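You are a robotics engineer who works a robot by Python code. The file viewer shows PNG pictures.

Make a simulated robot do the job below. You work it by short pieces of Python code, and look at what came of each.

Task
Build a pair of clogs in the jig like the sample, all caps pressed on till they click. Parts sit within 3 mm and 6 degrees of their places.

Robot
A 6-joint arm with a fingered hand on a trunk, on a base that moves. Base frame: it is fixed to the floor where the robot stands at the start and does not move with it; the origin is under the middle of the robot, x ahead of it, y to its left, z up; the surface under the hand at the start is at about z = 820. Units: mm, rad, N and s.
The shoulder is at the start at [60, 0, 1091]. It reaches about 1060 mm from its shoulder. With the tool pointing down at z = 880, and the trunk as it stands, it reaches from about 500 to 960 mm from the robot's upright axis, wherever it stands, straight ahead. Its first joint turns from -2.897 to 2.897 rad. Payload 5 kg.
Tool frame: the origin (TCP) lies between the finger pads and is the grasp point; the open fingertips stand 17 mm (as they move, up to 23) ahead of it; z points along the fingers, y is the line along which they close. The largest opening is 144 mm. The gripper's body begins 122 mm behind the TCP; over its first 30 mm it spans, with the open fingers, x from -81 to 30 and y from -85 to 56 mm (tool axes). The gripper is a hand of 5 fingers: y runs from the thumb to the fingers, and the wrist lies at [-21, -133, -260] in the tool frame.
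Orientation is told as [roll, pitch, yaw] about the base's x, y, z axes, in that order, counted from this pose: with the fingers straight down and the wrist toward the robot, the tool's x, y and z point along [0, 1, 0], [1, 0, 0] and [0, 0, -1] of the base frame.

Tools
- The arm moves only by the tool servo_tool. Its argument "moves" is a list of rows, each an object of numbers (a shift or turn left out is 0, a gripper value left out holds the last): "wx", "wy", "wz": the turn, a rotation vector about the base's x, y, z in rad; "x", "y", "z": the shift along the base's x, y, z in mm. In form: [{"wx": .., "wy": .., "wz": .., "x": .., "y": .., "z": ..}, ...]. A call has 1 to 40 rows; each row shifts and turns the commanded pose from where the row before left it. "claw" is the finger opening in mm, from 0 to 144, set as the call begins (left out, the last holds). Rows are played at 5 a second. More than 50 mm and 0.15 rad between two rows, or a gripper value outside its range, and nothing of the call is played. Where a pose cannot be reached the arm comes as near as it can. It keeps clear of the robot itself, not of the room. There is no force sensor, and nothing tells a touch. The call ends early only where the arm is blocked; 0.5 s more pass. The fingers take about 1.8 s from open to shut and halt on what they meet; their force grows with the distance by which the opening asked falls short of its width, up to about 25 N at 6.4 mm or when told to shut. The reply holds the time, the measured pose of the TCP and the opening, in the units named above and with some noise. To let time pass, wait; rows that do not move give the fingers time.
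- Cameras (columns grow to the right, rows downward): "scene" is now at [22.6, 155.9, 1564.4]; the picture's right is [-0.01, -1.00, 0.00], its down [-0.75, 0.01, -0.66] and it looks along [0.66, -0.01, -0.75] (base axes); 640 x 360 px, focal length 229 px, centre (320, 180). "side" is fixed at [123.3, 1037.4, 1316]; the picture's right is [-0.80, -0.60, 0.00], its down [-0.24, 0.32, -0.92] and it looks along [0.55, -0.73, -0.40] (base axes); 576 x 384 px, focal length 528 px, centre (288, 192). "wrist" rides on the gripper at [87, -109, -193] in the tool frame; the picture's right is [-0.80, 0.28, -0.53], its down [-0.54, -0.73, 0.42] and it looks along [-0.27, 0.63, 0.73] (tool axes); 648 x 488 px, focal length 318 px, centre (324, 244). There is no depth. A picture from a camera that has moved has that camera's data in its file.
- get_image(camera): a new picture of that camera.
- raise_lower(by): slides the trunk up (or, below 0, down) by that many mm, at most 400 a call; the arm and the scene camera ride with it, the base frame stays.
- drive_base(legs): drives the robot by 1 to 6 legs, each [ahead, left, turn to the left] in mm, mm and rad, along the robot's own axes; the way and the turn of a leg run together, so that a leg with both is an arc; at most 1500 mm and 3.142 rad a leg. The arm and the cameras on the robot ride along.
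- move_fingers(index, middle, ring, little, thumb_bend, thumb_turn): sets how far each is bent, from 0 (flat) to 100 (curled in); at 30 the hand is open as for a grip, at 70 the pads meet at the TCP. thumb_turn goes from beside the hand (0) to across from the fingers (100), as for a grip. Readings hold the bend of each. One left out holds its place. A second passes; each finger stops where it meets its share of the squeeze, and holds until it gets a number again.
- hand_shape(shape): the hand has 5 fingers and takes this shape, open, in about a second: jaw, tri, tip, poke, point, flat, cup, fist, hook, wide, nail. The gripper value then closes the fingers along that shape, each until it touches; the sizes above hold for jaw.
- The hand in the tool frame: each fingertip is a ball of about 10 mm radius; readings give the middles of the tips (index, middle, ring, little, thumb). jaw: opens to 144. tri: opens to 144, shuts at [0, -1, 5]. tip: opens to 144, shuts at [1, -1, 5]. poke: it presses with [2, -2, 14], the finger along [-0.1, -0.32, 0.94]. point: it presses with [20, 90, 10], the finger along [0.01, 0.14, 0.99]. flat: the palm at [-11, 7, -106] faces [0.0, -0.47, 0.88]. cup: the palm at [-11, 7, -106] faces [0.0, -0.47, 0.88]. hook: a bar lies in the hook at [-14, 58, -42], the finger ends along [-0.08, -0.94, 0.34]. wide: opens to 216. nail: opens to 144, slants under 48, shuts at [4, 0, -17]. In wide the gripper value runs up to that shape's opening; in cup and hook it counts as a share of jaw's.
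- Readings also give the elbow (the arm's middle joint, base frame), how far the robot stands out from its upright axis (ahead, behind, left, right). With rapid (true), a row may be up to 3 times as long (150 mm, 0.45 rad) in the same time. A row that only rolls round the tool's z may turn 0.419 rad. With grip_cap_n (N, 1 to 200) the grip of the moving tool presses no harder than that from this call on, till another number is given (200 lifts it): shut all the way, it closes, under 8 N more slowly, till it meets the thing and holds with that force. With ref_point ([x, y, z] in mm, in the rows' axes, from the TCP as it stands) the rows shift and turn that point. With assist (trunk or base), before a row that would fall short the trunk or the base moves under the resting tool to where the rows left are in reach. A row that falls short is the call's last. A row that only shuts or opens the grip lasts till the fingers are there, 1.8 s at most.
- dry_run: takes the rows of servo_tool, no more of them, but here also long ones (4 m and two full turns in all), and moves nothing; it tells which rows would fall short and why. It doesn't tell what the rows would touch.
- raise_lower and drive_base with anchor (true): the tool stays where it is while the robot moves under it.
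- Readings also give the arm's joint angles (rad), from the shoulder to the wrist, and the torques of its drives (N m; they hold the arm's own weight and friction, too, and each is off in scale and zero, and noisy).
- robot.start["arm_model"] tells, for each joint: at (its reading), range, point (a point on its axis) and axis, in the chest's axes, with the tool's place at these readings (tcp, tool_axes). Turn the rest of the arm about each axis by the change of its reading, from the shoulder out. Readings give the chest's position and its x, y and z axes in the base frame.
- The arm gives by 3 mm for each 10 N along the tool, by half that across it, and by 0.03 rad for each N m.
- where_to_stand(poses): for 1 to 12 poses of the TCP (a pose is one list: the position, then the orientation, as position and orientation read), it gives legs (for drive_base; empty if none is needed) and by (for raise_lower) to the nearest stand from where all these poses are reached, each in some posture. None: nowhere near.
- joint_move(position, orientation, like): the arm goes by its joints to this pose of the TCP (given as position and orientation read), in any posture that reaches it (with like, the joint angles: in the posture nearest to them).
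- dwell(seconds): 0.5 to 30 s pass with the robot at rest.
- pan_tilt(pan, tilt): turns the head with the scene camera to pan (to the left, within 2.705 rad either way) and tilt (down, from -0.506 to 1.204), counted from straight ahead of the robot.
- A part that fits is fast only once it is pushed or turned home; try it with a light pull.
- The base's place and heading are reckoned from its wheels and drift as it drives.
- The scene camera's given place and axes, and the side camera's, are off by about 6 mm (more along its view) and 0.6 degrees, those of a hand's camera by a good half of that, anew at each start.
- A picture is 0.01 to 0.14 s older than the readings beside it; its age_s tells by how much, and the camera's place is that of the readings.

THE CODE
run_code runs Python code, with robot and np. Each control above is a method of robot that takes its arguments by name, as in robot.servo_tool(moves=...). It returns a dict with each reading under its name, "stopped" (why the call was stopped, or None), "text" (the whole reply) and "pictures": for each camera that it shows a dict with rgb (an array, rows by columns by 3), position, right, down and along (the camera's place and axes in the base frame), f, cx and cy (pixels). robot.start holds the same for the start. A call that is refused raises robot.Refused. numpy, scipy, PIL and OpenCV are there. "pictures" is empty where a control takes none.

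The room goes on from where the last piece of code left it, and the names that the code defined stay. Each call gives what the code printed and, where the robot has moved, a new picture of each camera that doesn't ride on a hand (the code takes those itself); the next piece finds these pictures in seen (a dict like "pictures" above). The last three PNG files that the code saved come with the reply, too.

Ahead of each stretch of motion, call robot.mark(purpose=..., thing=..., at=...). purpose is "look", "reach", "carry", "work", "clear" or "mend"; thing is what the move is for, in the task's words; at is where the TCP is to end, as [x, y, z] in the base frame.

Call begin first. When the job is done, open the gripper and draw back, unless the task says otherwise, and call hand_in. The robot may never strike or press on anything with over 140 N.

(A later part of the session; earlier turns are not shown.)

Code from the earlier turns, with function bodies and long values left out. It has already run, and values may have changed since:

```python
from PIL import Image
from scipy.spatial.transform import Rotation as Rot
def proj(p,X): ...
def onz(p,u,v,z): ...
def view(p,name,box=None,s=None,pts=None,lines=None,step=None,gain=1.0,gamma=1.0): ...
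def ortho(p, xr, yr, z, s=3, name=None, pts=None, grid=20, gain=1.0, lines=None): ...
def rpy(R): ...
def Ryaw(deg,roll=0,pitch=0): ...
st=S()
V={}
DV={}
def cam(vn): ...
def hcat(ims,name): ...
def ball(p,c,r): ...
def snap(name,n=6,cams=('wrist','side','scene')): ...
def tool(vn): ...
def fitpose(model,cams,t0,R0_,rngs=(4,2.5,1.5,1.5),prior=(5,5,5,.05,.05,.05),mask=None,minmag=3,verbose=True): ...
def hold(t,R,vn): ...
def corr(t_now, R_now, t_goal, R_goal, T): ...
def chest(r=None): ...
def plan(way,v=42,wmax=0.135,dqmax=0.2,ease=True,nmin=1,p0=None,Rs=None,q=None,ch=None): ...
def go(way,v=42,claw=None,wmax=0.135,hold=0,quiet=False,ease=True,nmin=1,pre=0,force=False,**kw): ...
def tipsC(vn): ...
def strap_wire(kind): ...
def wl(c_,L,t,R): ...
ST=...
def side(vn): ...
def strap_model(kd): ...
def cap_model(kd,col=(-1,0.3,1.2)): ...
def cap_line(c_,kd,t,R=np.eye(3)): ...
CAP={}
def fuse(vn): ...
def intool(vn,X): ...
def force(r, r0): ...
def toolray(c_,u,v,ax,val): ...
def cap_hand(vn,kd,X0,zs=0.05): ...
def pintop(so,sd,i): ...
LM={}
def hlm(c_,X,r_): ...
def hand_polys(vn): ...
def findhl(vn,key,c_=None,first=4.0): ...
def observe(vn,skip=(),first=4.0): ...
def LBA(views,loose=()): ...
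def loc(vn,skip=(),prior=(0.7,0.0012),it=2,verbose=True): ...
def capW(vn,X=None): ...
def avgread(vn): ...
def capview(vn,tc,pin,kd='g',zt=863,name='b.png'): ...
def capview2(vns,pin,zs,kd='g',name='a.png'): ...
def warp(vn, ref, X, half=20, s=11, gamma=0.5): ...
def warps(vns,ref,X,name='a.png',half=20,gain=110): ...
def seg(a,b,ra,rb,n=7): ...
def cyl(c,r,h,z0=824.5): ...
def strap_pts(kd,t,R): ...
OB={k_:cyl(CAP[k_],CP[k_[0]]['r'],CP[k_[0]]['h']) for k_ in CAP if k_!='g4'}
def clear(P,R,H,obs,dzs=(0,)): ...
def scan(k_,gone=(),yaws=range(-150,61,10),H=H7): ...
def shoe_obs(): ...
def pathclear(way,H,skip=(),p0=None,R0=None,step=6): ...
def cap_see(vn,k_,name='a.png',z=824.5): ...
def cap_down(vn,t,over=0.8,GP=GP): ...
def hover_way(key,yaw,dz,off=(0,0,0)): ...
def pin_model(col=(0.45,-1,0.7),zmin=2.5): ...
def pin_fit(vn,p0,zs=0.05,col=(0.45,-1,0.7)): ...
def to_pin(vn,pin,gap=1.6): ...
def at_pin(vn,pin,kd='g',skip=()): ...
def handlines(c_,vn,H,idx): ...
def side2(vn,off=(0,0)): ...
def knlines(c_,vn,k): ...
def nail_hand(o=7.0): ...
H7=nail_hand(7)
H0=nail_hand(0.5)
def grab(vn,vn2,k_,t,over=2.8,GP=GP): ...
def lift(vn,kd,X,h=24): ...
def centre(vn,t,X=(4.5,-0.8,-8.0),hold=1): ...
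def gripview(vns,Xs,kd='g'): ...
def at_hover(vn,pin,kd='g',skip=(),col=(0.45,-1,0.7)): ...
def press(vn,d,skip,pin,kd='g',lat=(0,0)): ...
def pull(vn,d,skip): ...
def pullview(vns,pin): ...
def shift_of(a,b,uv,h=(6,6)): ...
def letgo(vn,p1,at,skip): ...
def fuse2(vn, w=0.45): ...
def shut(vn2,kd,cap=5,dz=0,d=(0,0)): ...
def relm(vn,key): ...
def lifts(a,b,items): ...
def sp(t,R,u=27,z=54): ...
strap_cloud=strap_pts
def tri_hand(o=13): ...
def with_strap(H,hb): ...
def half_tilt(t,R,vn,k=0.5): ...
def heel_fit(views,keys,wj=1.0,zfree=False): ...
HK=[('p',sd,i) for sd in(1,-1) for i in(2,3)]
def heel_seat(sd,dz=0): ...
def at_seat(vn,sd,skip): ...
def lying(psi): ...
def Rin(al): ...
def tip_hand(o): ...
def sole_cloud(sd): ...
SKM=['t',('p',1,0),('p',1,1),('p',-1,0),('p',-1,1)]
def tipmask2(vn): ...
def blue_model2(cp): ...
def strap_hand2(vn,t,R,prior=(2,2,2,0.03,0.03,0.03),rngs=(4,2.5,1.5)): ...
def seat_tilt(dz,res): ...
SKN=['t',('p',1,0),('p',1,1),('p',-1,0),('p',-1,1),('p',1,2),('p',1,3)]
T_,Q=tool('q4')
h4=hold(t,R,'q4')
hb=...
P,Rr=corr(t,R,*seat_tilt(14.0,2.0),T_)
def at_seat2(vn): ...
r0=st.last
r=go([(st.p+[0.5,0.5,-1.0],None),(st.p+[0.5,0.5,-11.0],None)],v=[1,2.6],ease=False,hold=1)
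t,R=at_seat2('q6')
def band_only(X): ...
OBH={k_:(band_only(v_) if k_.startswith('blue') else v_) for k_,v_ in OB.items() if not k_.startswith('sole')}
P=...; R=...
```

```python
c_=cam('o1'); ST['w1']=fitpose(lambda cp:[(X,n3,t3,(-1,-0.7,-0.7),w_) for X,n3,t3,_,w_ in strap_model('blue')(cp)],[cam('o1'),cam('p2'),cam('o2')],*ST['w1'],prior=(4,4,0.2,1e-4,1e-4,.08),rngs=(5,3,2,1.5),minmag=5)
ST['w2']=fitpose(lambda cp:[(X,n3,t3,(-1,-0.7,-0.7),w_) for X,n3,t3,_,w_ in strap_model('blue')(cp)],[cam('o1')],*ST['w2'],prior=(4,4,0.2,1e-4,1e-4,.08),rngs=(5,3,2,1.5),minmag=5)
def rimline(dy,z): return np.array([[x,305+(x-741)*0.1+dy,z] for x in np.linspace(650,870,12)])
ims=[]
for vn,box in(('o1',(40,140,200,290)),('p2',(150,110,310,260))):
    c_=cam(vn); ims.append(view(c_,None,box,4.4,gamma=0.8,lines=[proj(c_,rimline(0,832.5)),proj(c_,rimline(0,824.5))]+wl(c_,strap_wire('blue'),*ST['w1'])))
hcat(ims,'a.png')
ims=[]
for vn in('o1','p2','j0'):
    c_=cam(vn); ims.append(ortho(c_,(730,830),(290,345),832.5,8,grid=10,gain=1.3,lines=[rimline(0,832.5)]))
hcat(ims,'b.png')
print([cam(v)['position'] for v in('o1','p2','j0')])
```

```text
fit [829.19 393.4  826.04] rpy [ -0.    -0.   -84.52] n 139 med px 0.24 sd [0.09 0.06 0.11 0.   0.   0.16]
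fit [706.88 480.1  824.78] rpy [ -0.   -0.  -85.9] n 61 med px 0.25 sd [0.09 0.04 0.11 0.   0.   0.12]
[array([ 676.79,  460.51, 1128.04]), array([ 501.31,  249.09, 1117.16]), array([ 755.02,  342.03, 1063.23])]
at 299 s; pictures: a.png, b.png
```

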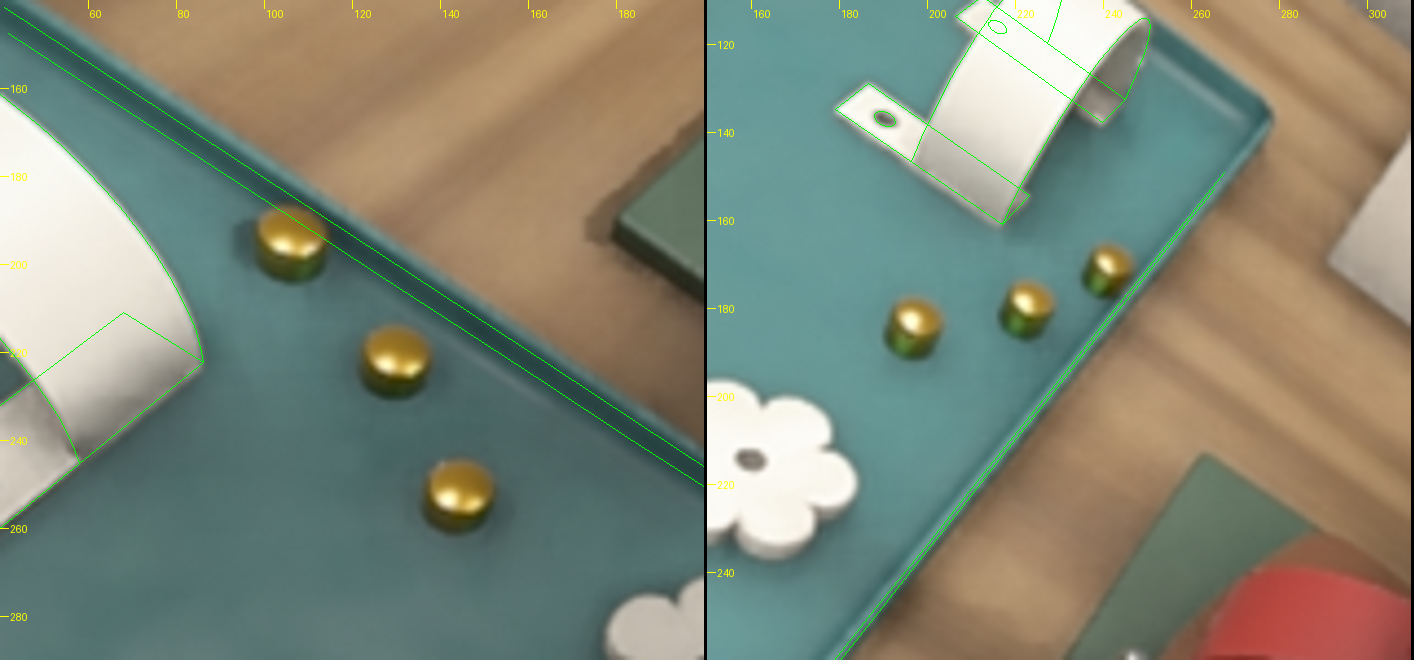

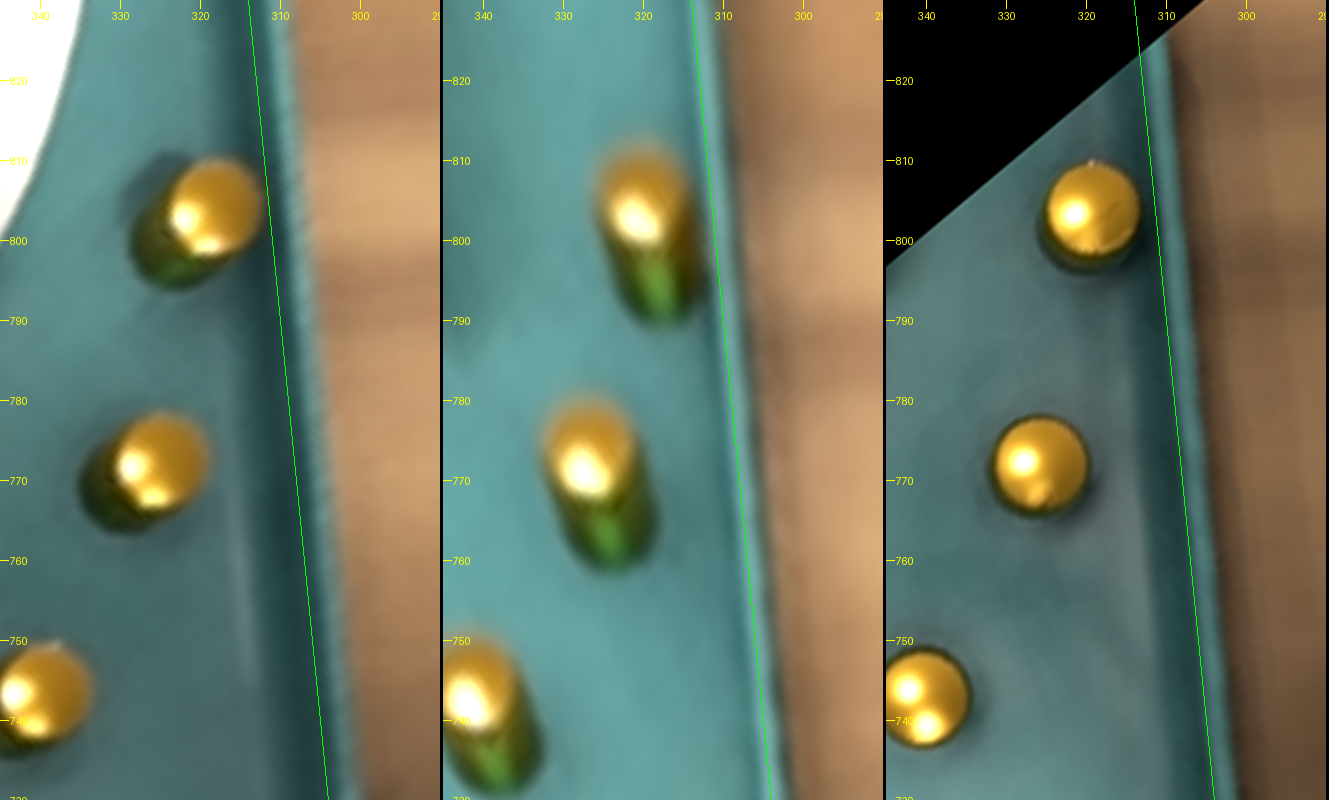

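```python
ims=[]
for vn,H,off_ in(('n0',H7,(0.6,0)),('n3',H0,(0.6,0)),('l3',H7,(0.9,0)),('j1',H0,(1.1,0.2)),('m0',H0,(1.1,0.2)),('l9',H0,(0.9,0))):
    sv=side2(vn,off_); T_,R_=tool(vn); uv=proj(sv,T_+R_@[0,15,-35])
    ims.append(view(sv,None,(uv[0]-28,uv[1]-28,uv[0]+28,uv[1]+28),8,gamma=0.6,lines=handlines(sv,vn,H,[14,20,27,28,34])))
M=Image.new('RGB',(3*451,2*451)); [M.paste(im,((i%3)*451,(i//3)*451)) for i,im in enumerate(ims)]; M.save('a.png')
hcat([view(cam(v_),None,(290,140,440,330),4.6,gamma=0.6,lines=handlines(cam(v_),v_,H,[14,20,27,28,34])) for v_,H in(('n0',H7),('m0',H0))],'b.png')
```

```text
at 299 s; pictures: a.png, b.png
```

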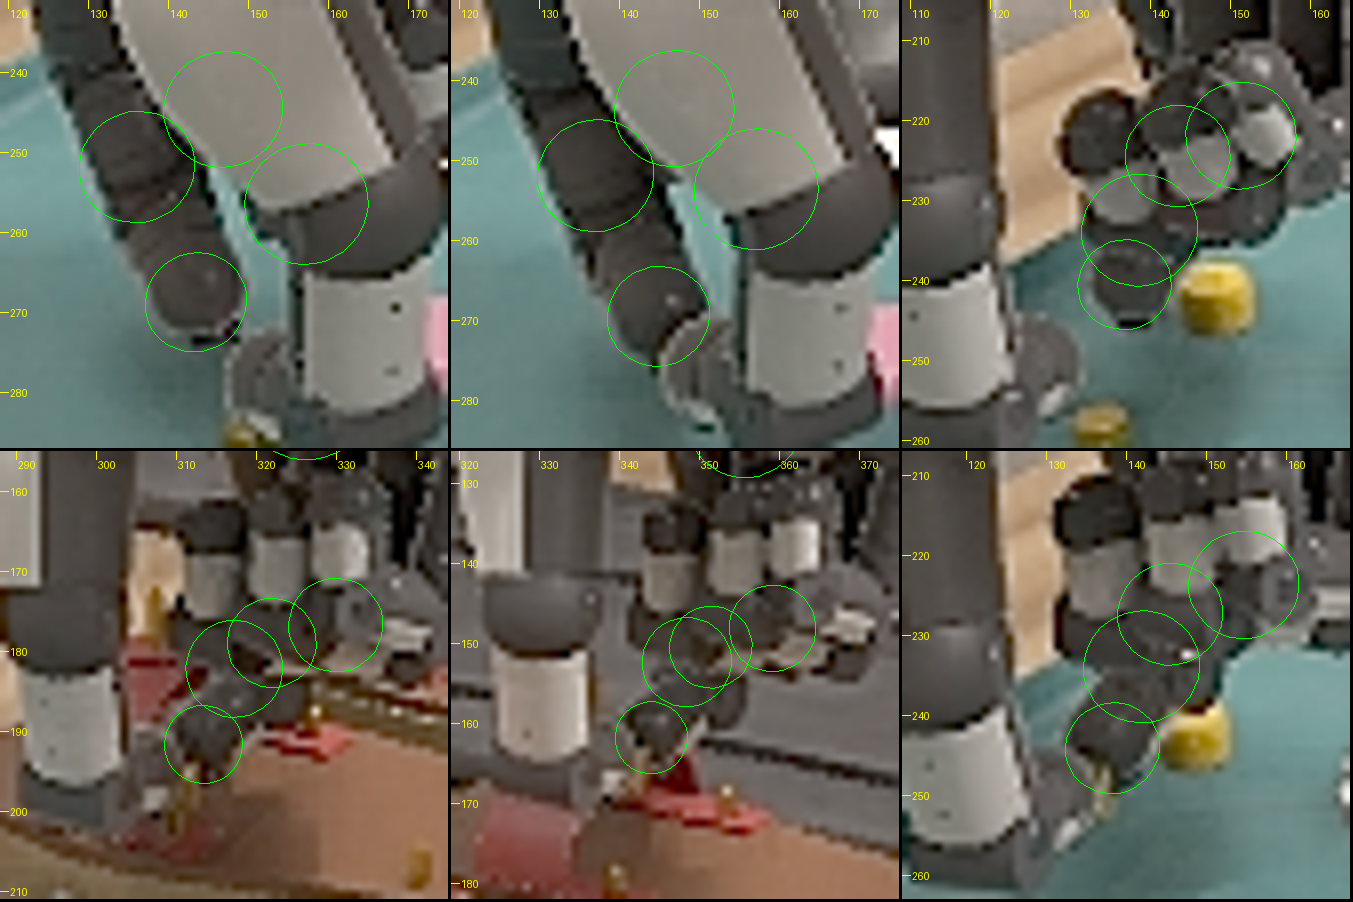

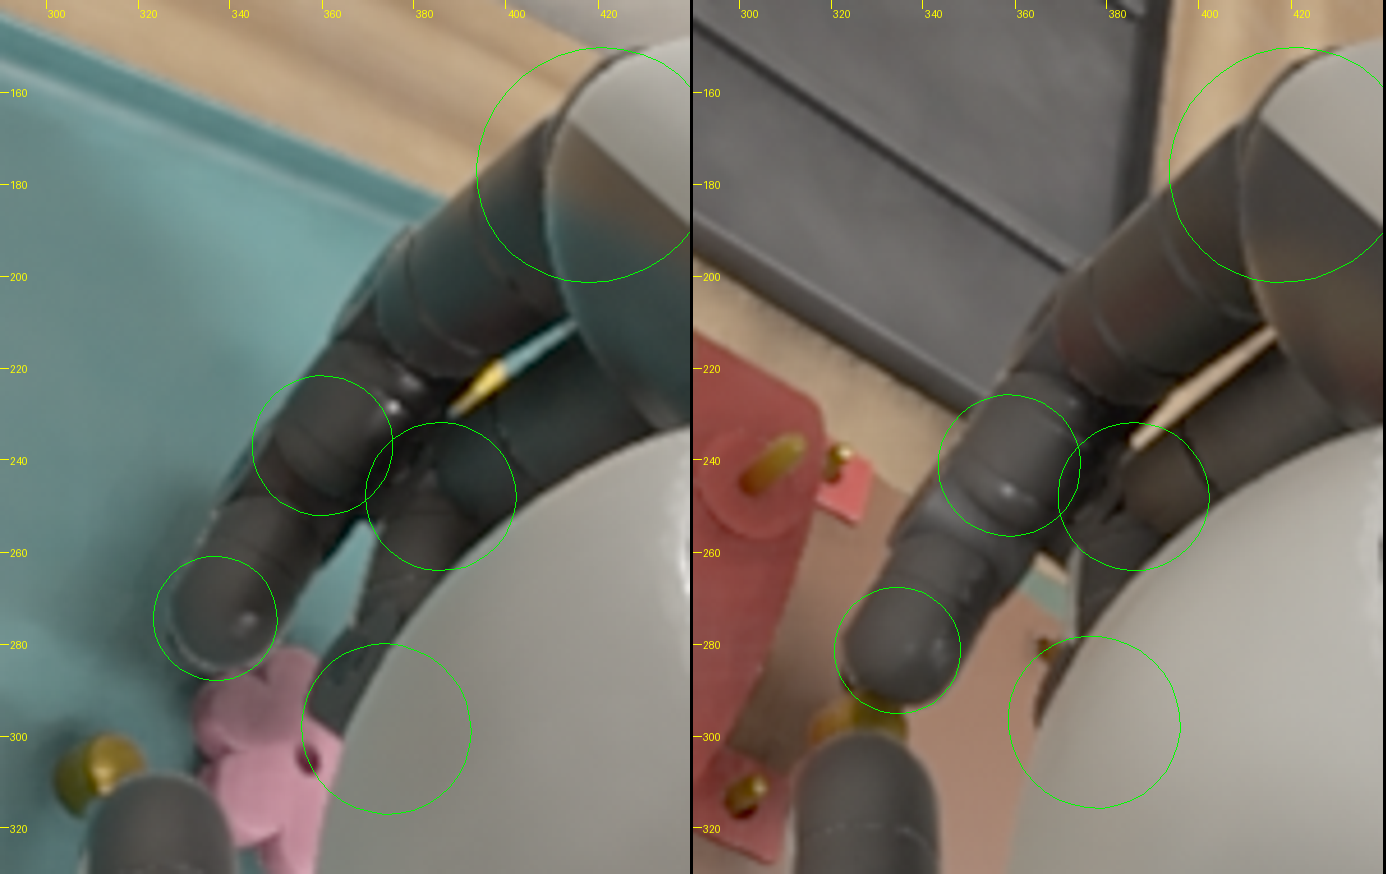

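```python
def nail_hand(o=7.0):
    S=seg([3.5,-15-o,-18.3],[1,-47.5-o*.7,-31],11,12.5)+seg([1,-47.5-o*.7,-31],[0,-50,-80],12.5,17)
    S+=seg([5.3,13+o,-16],[5.5,35+o*.9,-24.5],9.8,10.3,4)+seg([5.5,35+o*.9,-24.5],[7,58+o*.5,-42],10.3,11.5,4)+seg([7,58+o*.5,-42],[10,60,-95],11.5,15,6)
    for x,dz in((-13,0),(-36,-12),(-55,-23)): S+=seg([x,45,-45+dz],[x,3,-48+dz+o*0.5],11,11)+seg([x,45,-45+dz],[x,60,-95+dz],11,14)
    S+=seg([-10,-45,-105],[-50,-30,-130],32,30)+seg([0,20,-125],[-55,20,-135],28,28)
    return np.array([s[0] for s in S]),np.array([s[1] for s in S])
H7=nail_hand(7);H0=nail_hand(0.5)
OB['rim']=np.array([[x,305.3+(x-741)*0.1-d,836.2-dz] for x in np.arange(520,890,2.) for d,dz in((0,0),(0,4),(0,8),(2.5,0))])
for k_ in('w1','w2'): OB[k_]=strap_cloud('blue',np.r_[ST[k_][0][:2],824.7],ST[k_][1])
c_=cam('o1'); print('box corners',onz(c_,75,123,820.5),[onz(c_,74,73.5,z) for z in(870,875,880)],'tray corner',onz(cam('p2'),277,136,836))
CAP['g6']=np.array([742.7,340.7,824.5]);CAP['g7']=np.array([771.9,325.7,824.5]);CAP['g8']=np.array([803.1,319.3,824.5])
for k_ in('g6','g7','g8'): OB[k_]=cyl(CAP[k_],5.85,11.3)
ea=np.array([0.995,0.0995,0]); el=np.array([-0.0995,0.995,0])
g8=CAP['g8'].copy()
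for da in(20,25,30):
    CAP['g8']=g8+ea*da+el*10.5; OB['g8']=cyl(CAP['g8'],5.85,11.3); print(da,CAP['g8']); GP=np.array([4.7,-1.2,-8.0])
    scan('g7',yaws=range(-4,15,2)); scan('g6',gone=['g7'],yaws=range(-40,0,5)); scan('g8',gone=['g6','g7'],yaws=range(-4,15,2))
CAP['g8']=g8; OB['g8']=cyl(g8,5.85,11.3)
```

```text
box corners [881.5  274.82 820.5 ] [array([889.27, 266.32, 870.  ]), array([885.15, 270.08, 875.  ]), array([881.03, 273.84, 880.  ])] tray corner [903.54 322.13 836.  ]
20 [821.96 331.74 824.5 ]
g7 
g6  -35:1rim(m0.7,q6 0.7) -30:2fw2(m0.7,q6 0.7) -25:0fw2(m0.7,q6 0.6)
g8  -4:3rim(m0.9,q6 0.4) -2:4rim(m0.9,q6 0.4) 0:5rim(m0.9,q6 0.4) 2:4box(m0.9,q6 0.4) 4:2box(m0.9,q6 0.4)
25 [826.93 332.24 824.5 ]
g7  2:1g6(m0.8,q6 0.4) 4:1g8(m0.8,q6 0.4) 6:1g8(m0.8,q6 0.4) 8:1g8(m0.8,q6 0.4) 10:1rim(m0.8,q6 0.4)
g6  -35:1rim(m0.7,q6 0.7) -30:2fw2(m0.7,q6 0.7) -25:0fw2(m0.7,q6 0.6)
g8  -4:3rim(m1.0,q6 0.5) -2:3box(m1.0,q6 0.4) 0:1box(m1.0,q6 0.4)
30 [831.91 332.73 824.5 ]
g7  2:1g6(m0.8,q6 0.4) 4:1g6(m0.8,q6 0.4) 6:2g6(m0.8,q6 0.4) 8:2rim(m0.8,q6 0.4) 10:1rim(m0.8,q6 0.4)
g6  -35:1rim(m0.7,q6 0.7) -30:2fw2(m0.7,q6 0.7) -25:0fw2(m0.7,q6 0.6)
g8
at 299 s; pictures: none, as the robot has not moved
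```

```python
c_=cam('o1'); b0=onz(c_,74,73.5,880); b1=onz(c_,243,8,880); b2=onz(c_,0,27,880); print(b0,b1,b2)
print('sample sole bottom edge',[onz(c_,u,v,880).round() for u,v in((15,12),(57,41),(95,45),(130,41),(170,12))])
ey=(b1-b0)/np.linalg.norm(b1-b0); ex=np.array([-ey[1],ey[0],0])
OB['box']=np.array([b0+ey*a+ex*b-[0,0,z] for a in np.arange(0,120,4.) for b,z in[(0,z) for z in np.arange(0,56,4.)]+[(b,0) for b in np.arange(0,60,4.)]]+[b0+ex*b-[0,0,z] for b in np.arange(0,80,4.) for z in np.arange(0,56,4.)])
OB['sample']=np.array([b0+ey*a+ex*b+[0,0,z] for a in np.arange(10,200,5.) for b in(12,25,40) for z in np.arange(0,30 if a<50 else 85,5.)])
for da,dl in((22,10.5),(26,10.5),(30,10.5),(26,13)):
    CAP['g8']=g8+ea*da+el*dl; OB['g8']=cyl(CAP['g8'],5.85,11.3); print(da,CAP['g8'])
    scan('g7',yaws=range(-4,15,2)); scan('g8',gone=['g6','g7'],yaws=range(-12,15,2))
for P in((765,378),(760,385),(758,395)):
    CAP['g8']=np.r_[P,824.5]; OB['g8']=cyl(CAP['g8'],5.85,11.3); print(P)
    scan('g7',yaws=range(-4,15,2)); scan('g8',gone=['g6','g7','g5'],yaws=range(-130,15,5))
CAP['g8']=g8; OB['g8']=cyl(g8,5.85,11.3)
```

```text
[881.03 273.84 880.  ] [899.97  -6.99 880.  ] [935.63 285.3  880.  ]
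sample sole bottom edge [array([947., 264., 880.]), array([913., 259., 880.]), array([901., 233., 880.]), array([896., 198., 880.]), array([918., 118., 880.])]
22 [823.95 331.94 824.5 ]
g7 
g8  -8:1rim(m0.9,q6 0.5) -6:2rim(m0.9,q6 0.5) -4:3rim(m0.9,q6 0.4) -2:2box(m0.9,q6 0.4)
26 [827.93 332.33 824.5 ]
g7  2:1g6(m0.8,q6 0.4) 4:1g6(m0.8,q6 0.4) 6:2g8(m0.8,q6 0.4) 8:2g8(m0.8,q6 0.4) 10:1rim(m0.8,q6 0.4)
g8  -8:1rim(m1.0,q6 0.5) -6:2rim(m1.0,q6 0.5)
30 [831.91 332.73 824.5 ]
g7  2:1g6(m0.8,q6 0.4) 4:1g6(m0.8,q6 0.4) 6:2g6(m0.8,q6 0.4) 8:2rim(m0.8,q6 0.4) 10:1rim(m0.8,q6 0.4)
g8  -8:1box(m1.0,q6 0.5)
26 [827.68 334.82 824.5 ]
g7  2:1g6(m0.8,q6 0.4) 4:1g6(m0.8,q6 0.4) 6:2g8(m0.8,q6 0.4) 8:2g8(m0.8,q6 0.4) 10:1rim(m0.8,q6 0.4)
g8  -6:1w1(m1.0,q6 0.5)
(765, 378)
g7  2:1g6(m0.8,q6 0.4) 4:1g6(m0.8,q6 0.4) 6:2g6(m0.8,q6 0.4) 8:2rim(m0.8,q6 0.4) 10:1rim(m0.8,q6 0.4)
g8  -130:2w1(m0.3,q6 2.5) -125:3w1(m0.5,q6 2.4) -120:5w1(m0.6,q6 2.3) -115:6w1(m0.7,q6 2.2) -110:8w1(m0.8,q6 2.1) -105:10w1(m0.9,q6 2.0) -100:12w1(m1.0,q6 1.9) -95:10w2(m1.1,q6 1.8) -90:6w2(m1.1,q6 1.7) -85:3w2(m1.2,q6 1.6) -80:0w2(m1.2,q6 1.6) -70:1w2(m1.1,q6 1.4) -65:2w2(m1.0,q6 1.3) -60:1w1(m1.0,q6 1.2)
(760, 385)
g7  2:1g6(m0.8,q6 0.4) 4:1g6(m0.8,q6 0.4) 6:2g6(m0.8,q6 0.4) 8:2rim(m0.8,q6 0.4) 10:1rim(m0.8,q6 0.4)
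g8  -130:6w1(m0.3,q6 2.5) -125:8w1(m0.5,q6 2.4) -120:10w1(m0.6,q6 2.3) -115:10fw1(m0.7,q6 2.2) -110:10fw1(m0.8,q6 2.1) -105:10fw1(m0.9,q6 2.0) -100:7w2(m1.0,q6 1.9) -95:3w2(m1.0,q6 1.8)
(758, 395)
g7  2:1g6(m0.8,q6 0.4) 4:1g6(m0.8,q6 0.4) 6:2g6(m0.8,q6 0.4) 8:2rim(m0.8,q6 0.4) 10:1rim(m0.8,q6 0.4)
g8  -125:2w2(m0.5,q6 2.4) -120:5fw1(m0.6,q6 2.3) -115:4fw1(m0.7,q6 2.2) -110:4fw1(m0.8,q6 2.1) -105:5fw1(m0.9,q6 2.0) -100:4w2(m0.9,q6 1.9) -95:0w2(m1.0,q6 1.8)
at 299 s; pictures: none, as the robot has not moved
```

```python
def tip_hand(o):
    S=seg([0.5,-11.5-o,4],[0,-26-o*.8,-26],11,13)+seg([0,-26-o*.8,-26],[0,-48-o*.2,-75],13,17)
    S+=seg([0.5,9.5+o,5.5],[3,27+o*.9,-12],9.8,10.3,4)+seg([3,27+o*.9,-12],[6,48+o*.6,-42],10.3,11.5,4)+seg([6,48+o*.6,-42],[10,60,-95],11.5,15,6)
    S+=[(np.array([x,y,16.]),1.5) for x in(-4,0.5,5) for y in(-19-o,17+o)]
    for x,dz in((-13,0),(-36,-12),(-55,-23)): S+=seg([x,45,-45+dz],[x,3,-44+dz],11,11)+seg([x,45,-45+dz],[x,60,-95+dz],11,14)
    S+=seg([0,-45,-105],[-50,-30,-130],32,30)+seg([5,20,-125],[-55,20,-135],28,28)+seg([-20,-30,-160],[-21,-133,-260],50,55)+seg([87,-109,-193],[20,-125,-240],28,25)
    return np.array([s[0] for s in S]),np.array([s[1] for s in S])
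GT=np.array([0.5,-1,24.2]); Rd=Ryaw(5.7); Pd=g8+el*0.7-Rd@GT; print(Pd)
back=-st.R[:,2]; Rup=Ryaw(-80)
w1_=[(st.p+back*22+[0,0,6],None),(st.p+back*45+[0,0,38],Rot.from_rotvec(0.35*Rot.from_matrix(Rup@st.R.T).as_rotvec()).as_matrix()@st.R)]
w2_=[(np.array([680,255,950.]),Ryaw(-50)),(Pd+[-14,-4,55],Rd),(Pd+[0,0,14],Rd)]
print(pathclear(w1_,tip_hand(45)),plan(w1_,[12,25])[3]); print(pathclear(w2_,tip_hand(20),p0=w1_[-1][0],R0=w1_[-1][1]),plan(w1_+w2_,[12,25,42,36,16])[3])
print(robot.dry_run(moves=plan(w1_+w2_,[12,25,42,36,16])[0])['text'][:80])
```

```text
[804.08 319.6  848.7 ]
[(np.float64(6.4), 'blue1'), (np.float64(14.3), 'blue1')] {'n': 8, 'err': np.float64(0.0), 'q6': np.float64(0.69), 'marg': np.float64(0.06), 'q': array([ 0.  , -0.27,  2.29, -1.16,  0.93,  1.92])}
[(np.float64(22.1), 'blue1'), (np.float64(28.6), 'w1'), (np.float64(9.7), 'rim')] {'n': 24, 'err': np.float64(0.0), 'q6': np.float64(0.54), 'marg': np.float64(0.06), 'q': array([ 0.02,  0.4 ,  1.64,  0.03,  0.54, -0.38])}
every row is in reach
fingertips at the last pose, as now bent (base frame): [[8
at 299 s; pictures: scene, side
```

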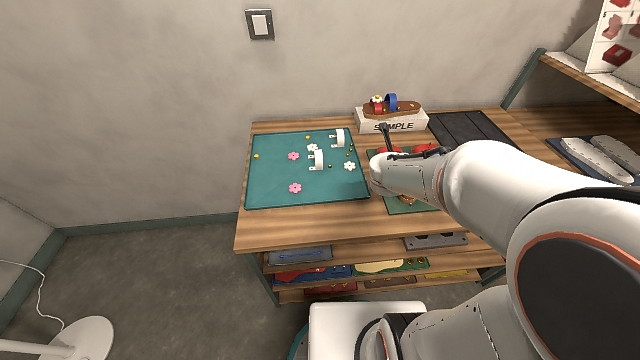

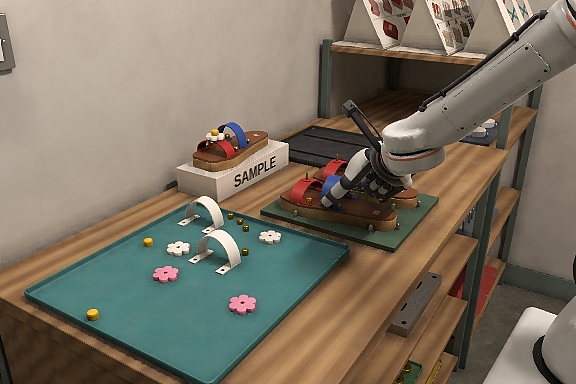

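```python
w1_=[(st.p+[-3,0,20],None),(st.p+[-3,3,58],Rot.from_rotvec(0.35*Rot.from_matrix(Rup@st.R.T).as_rotvec()).as_matrix()@st.R)]
w2_=[(np.array([690,260,955.]),Ryaw(-50)),(Pd+[-14,-4,55],Rd),(Pd+[0,0,14],Rd)]
pc=pathclear(w1_,tip_hand(45))+pathclear(w2_,tip_hand(10),p0=w1_[-1][0],R0=w1_[-1][1]); print(pc,plan(w1_+w2_,[12,25,42,36,16])[3]); assert min(a[0] for a in pc)>4
robot.mark(purpose='clear',thing='blue strap',at=w1_[-1][0].tolist())
r=robot.servo_tool(moves=[dict(x=0.0)],claw=90,grip_cap_n=25); st.last=r; print(r['opening'])
snap('q7')
go(w1_,v=[12,22],ease=False)
snap('q8'); loc('q8',skip=SKM)
robot.mark(purpose='reach',thing='gold cap by the rim',at=Pd.tolist())
go(w2_,v=[42,36,16],claw=0,hold=1)
snap('r0'); fuse2('r0'); print(V['r0']['read']['fingertips'])
c_=cam('r0'); f=tipsC('r0'); view(c_,'a.png',(200,200,420,440),4.4,gamma=0.7,lines=[cap_line(c_,'g',CAP[k_]) for k_ in('g6','g7','g8')]+[proj(c_,rimline(0.3,836.2)),ball(c_,f[0],9.8),ball(c_,f[4],11)])
view(side('r0'),'b.png',(200,150,400,250),7,gamma=0.8)
```

```text
[(np.float64(6.4), 'blue1'), (np.float64(12.9), 'blue1'), (np.float64(14.2), 'blue1'), (np.float64(30.1), 'w1'), (np.float64(9.5), 'g7')] {'n': 23, 'err': np.float64(0.0), 'q6': np.float64(0.54), 'marg': np.float64(0.08), 'q': array([ 0.02,  0.4 ,  1.64,  0.03,  0.54, -0.38])}
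90.2
t 301.7 pos [627.6, 181.8, 940.3] rpy [ 27.04  -1.2  -83.25] err [-0.1  0.5 -0.3] open 90.2 stopped None
loc q8 5 [ 0.31 -0.08  0.04 -0.   -0.01  0.02] rms 0.15 []
t 306.0 pos [804.1, 320.7, 860.7] rpy [-0.34 -0.11  5.61] err [ 0.   1.1 -2. ] open 0.0 stopped None
[[3.0, 5.9, 6.1], [-12.1, -5.5, -76.9], [-35.5, -10.2, -88.7], [-51.7, -10.6, -95.8], [0.2, -8.7, 3.9]]
at 306 s; pictures: scene, side, a.png, b.png
```

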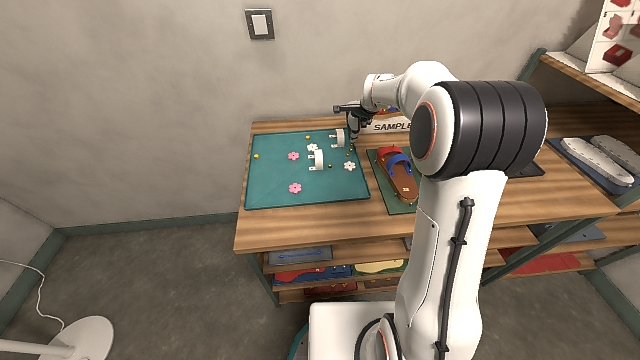

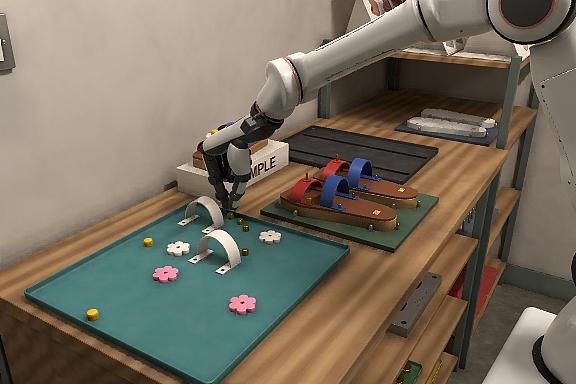

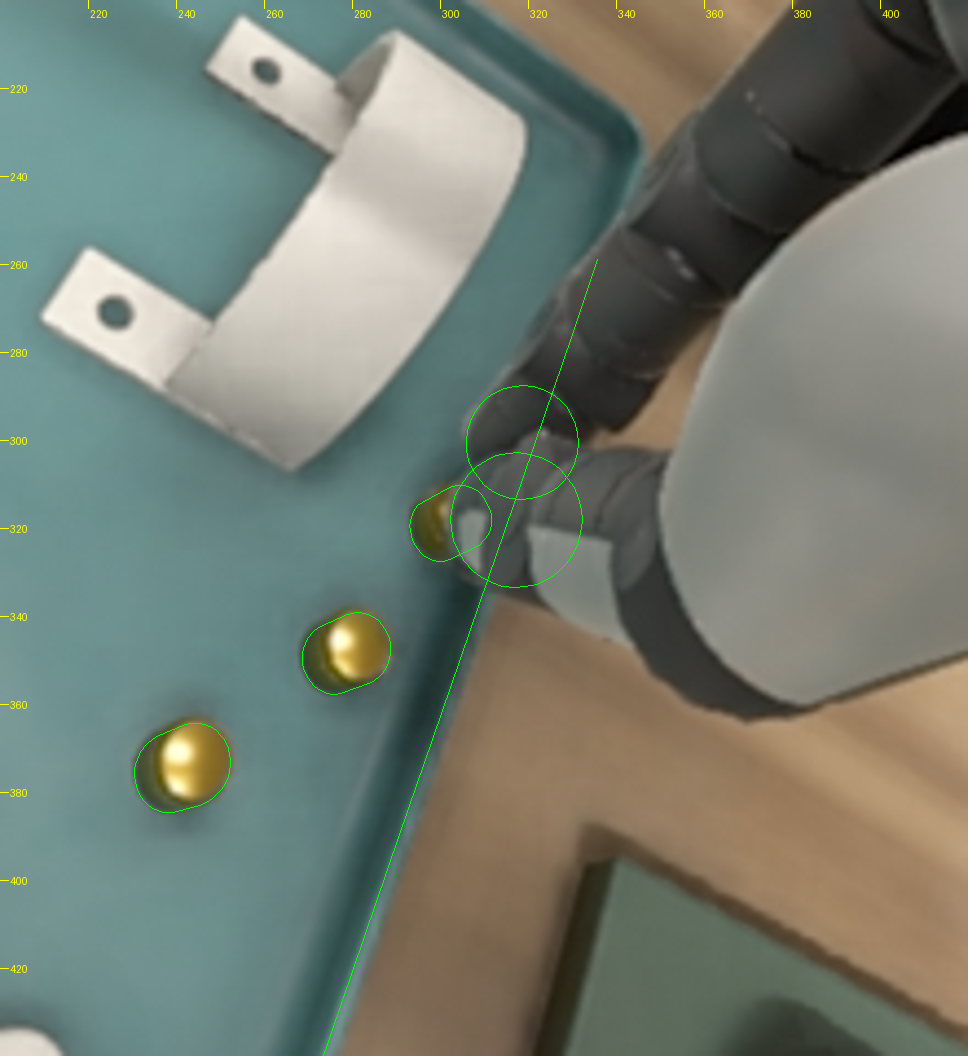

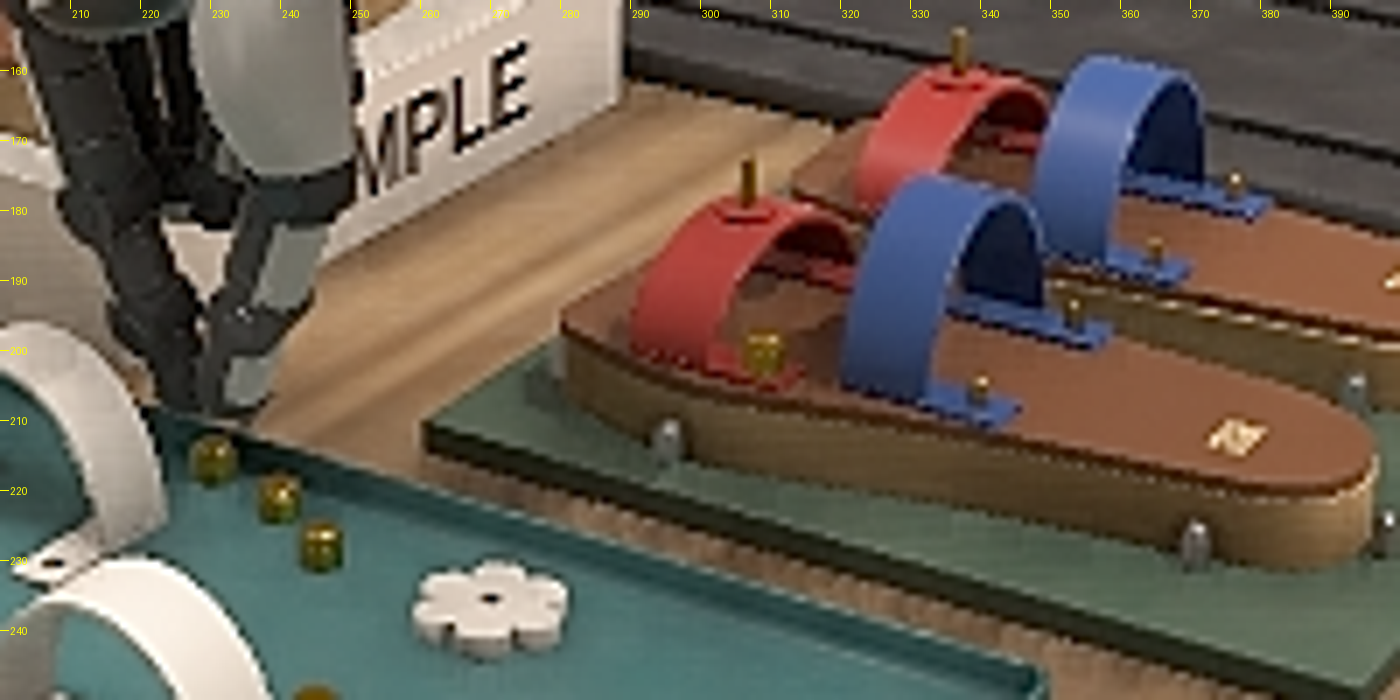

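```python
def tray_loc(vn,keys,mask=None,verbose=True):
    # shift this picture's pose so that known caps fit
    c_=cam(vn); ds=[]
    for k_ in keys:
        t_,_=fitpose(cap_model(k_[0],(-0.8,0.1,1.1)),[c_],CAP[k_],np.eye(3),mask=mask,prior=(4,4,0.05,1e-4,1e-4,1e-4),rngs=(4,2.5,1.5),minmag=2.5,verbose=False); ds.append(t_-CAP[k_])
    if verbose: print('tray offsets',np.round(ds,2))
    DV[vn][:2]-=np.mean(ds,0)[:2]
tray_loc('r0',['g6','g7']); T_,Q=tool('r0'); print(T_,st.p, intool('r0',g8))
GT=np.array([1.4,-1.3,25.8]); d=g8+el*0.3-(T_+Q@GT)-[0,0,1.8]; print(d)
r0=st.last
robot.mark(purpose='work',thing='gold cap by the rim',at=[766,372,849])
r=go([(st.p+[d[0],d[1],-6],None),(st.p+d,None)],v=[3,2],ease=False,hold=1,claw=0,grip_cap_n=4); print(force(r,r0),r['fingertips'][0],r['fingertips'][4])
def dragview(vn,X):
    c_=cam(vn); f=tipsC(vn); a=view(c_,None,(285,280,345,340),11,gamma=0.6,lines=[cap_line(c_,'g',X)])
    sv=side2(vn,(0.6,0.1)); uv=proj(sv,X+[0,0,8]); b=view(sv,None,(uv[0]-15,uv[1]-17,uv[0]+15,uv[1]+13),22,gamma=0.6,lines=[cap_line(sv,'g',X)]); hcat([a,b],'a.png')
snap('r1'); fuse('r1'); tray_loc('r1',['g6','g7']); print(tool('r1')[0],st.p,intool('r1',g8)); dragview('r1',g8)
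```

```text
tray offsets [[0.39 0.2  0.  ]
 [0.18 0.48 0.  ]]
[804.63 318.81 860.33] [804.08 319.6  862.7 ] [ 0.93 -1.55 35.81]
[ -0.21  -0.27 -11.81]
t 307.7 pos [805.1, 318.9, 852.2] rpy [-0.46 -0.11  5.5 ] err [ 1.2 -0.4  1.3] open 0.0 stopped None
(array([-2.68, -0.74,  8.37]), 7.258554195732296) [2.7, 3.2, 4.5] [-1.2, -13.4, 4.9]
tray offsets [[ 0.19  0.39  0.  ]
 [-0.11  0.66  0.  ]]
[805.31 318.24 852.24] [803.87 319.33 850.89] [ 1.51 -2.14 27.73]
at 309 s; pictures: scene, side, a.png
```

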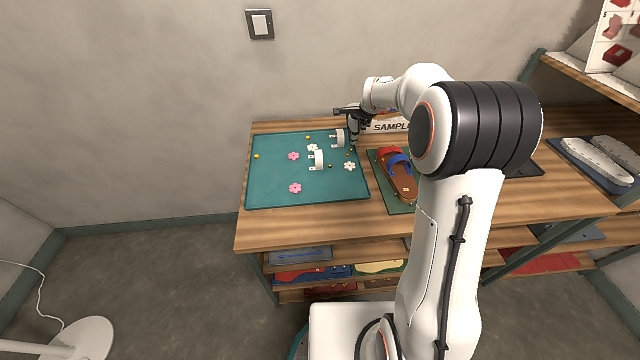

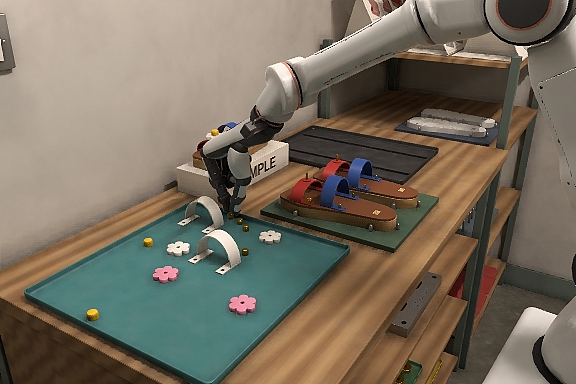

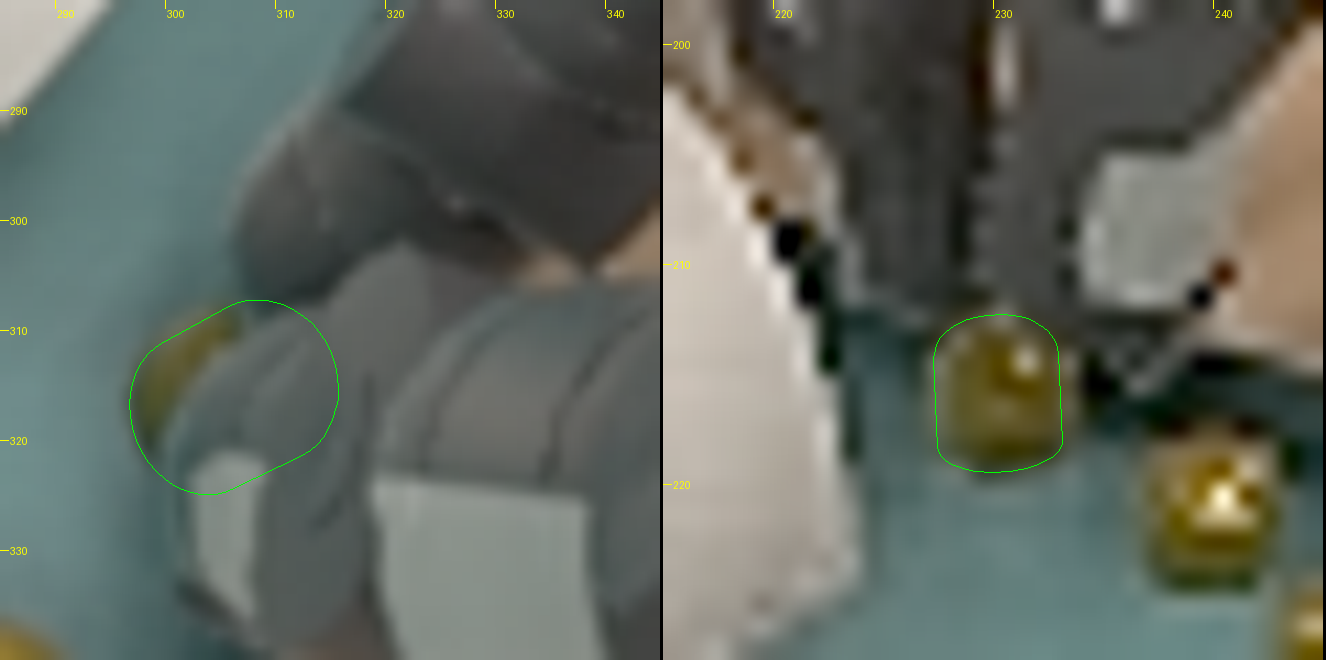

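```python
r=go([(st.p+el*6.5+[0,0,0.7],None)],v=1.7,ease=False,hold=1); print(force(r,r0),r['fingertips'][0],r['fingertips'][4])
snap('r2'); fuse('r2'); tray_loc('r2',['g6','g7']); print(tool('r2')[0],st.p,intool('r2',g8+el*6)); dragview('r2',g8+el*6)
```

```text
t 312.9 pos [804.2, 325.4, 850.7] rpy [-0.34 -0.23  5.61] err [ 1.  -0.4 -0.9] open 0.0 stopped None
(array([-1.2 , -0.64,  1.05]), 0.5448138262920285) [2.4, 6.2, 6.2] [0.3, -12.8, 5.8]
tray offsets [[ 0.19 -0.14  0.  ]
 [-0.13  0.11  0.  ]]
[804.07 325.07 849.74] [803.22 325.79 851.59] [ 0.55 -1.61 25.24]
at 315 s; pictures: scene, side, a.png
```

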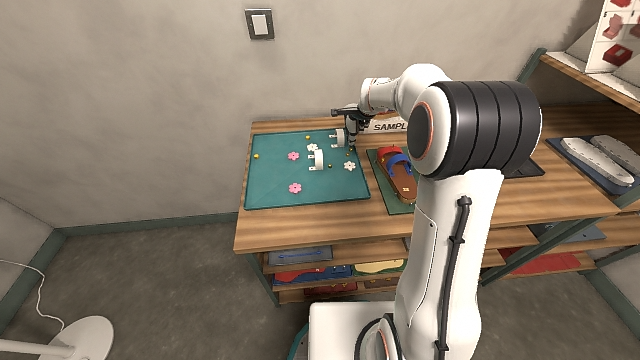

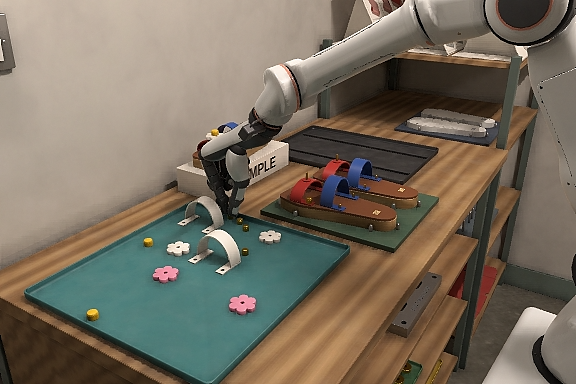

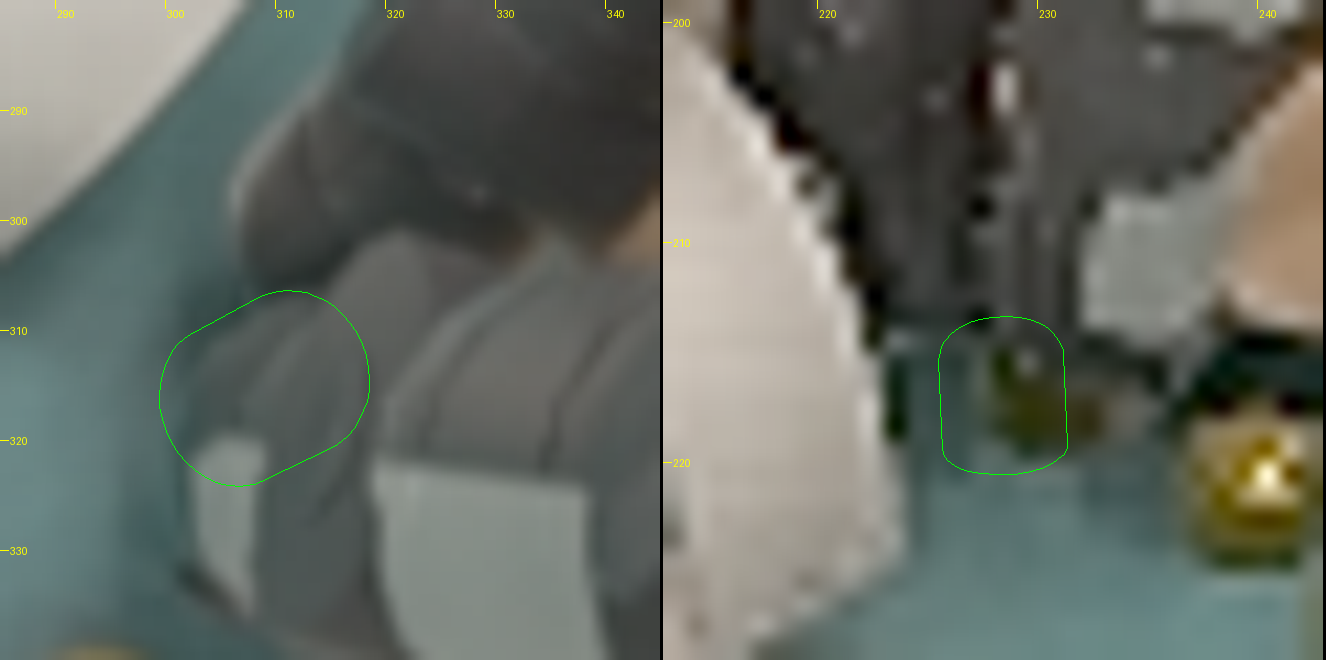

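```python
T_,Q=tool('r2'); Rd=Ryaw(-0.5); GT=np.array([1.35,-3.3,0])
P=g8+el*0.9-Rd@GT; d=np.r_[P[:2]-T_[:2],2.6]; print(d)
r=go([(st.p+[0,0,2.6],None),(st.p+d,Rd)],v=[2.6,3],ease=False,hold=1); print(force(r,r0),r['fingertips'][0],r['fingertips'][4])
snap('r3'); fuse('r3'); tray_loc('r3',['g6','g7']); print(tool('r3')[0],st.p,intool('r3',g8)); dragview('r3',g8)
```

```text
[ 2.23 -6.25  2.6 ]
t 317.6 pos [806.3, 319.8, 852.4] rpy [-0.06 -0.06 -0.57] err [ 0.8  0.3 -1.8] open 0.0 stopped None
(array([-2.34, -0.62,  0.97]), -0.02076236992581219) [3.4, 4.4, 4.6] [-1.1, -12.9, 5.3]
tray offsets [[ 0.21  0.13  0.  ]
 [-0.01  0.48  0.  ]]
[806.33 318.98 851.59] [805.45 319.55 854.19] [ 0.44 -3.23 27.08]
at 319 s; pictures: scene, side, a.png
```

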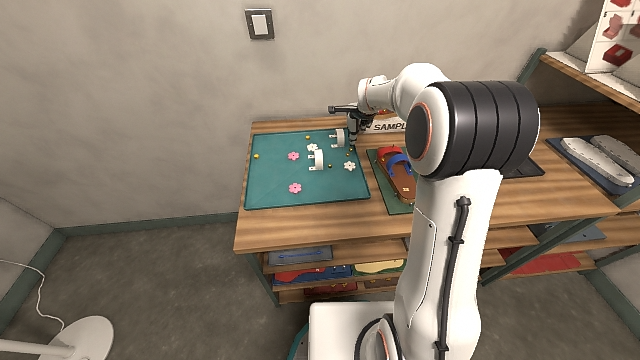

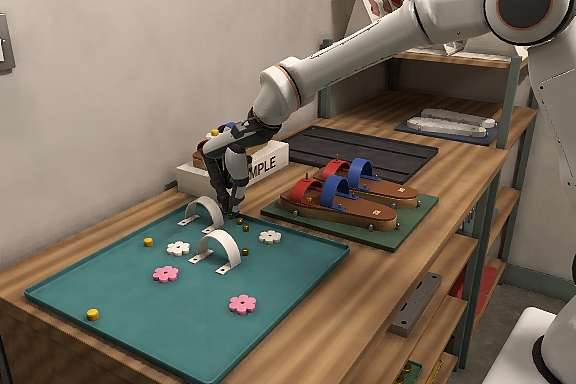

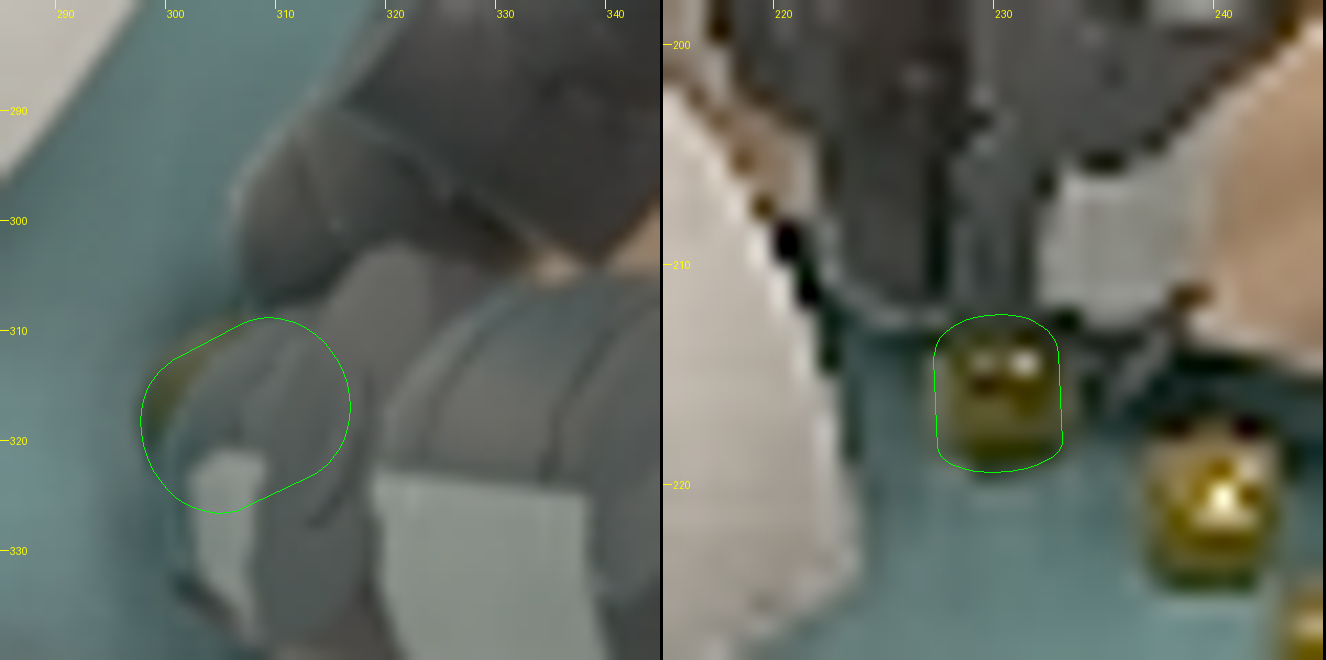

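```python
snap('r4'); fuse('r4'); tray_loc('r4',['g6','g7'])
print(tool('r4')[0], intool('r4',g8), g8, CAP['g8'])
print(tipsC('r4'))
dragview('r4',g8)
view(cam('r4'),'b.png',None,2)
print(force(V['r4']['read'],r0))
```

```text
tray offsets [[ 0.22  0.17  0.  ]
 [-0.01  0.52  0.  ]]
[806.31 318.88 851.6 ] [ 0.55 -3.21 27.1 ] [803.1 319.3 824.5] [803.1 319.3 824.5]
[[810.73 322.22 846.98]
 [801.83 307.3  919.67]
 [795.77 284.81 931.3 ]
 [794.14 268.27 940.99]
 [793.4  317.85 846.31]]
(array([-2.34, -0.62,  0.97]), -0.02076236992581219)
at 323 s; pictures: a.png, b.png
```

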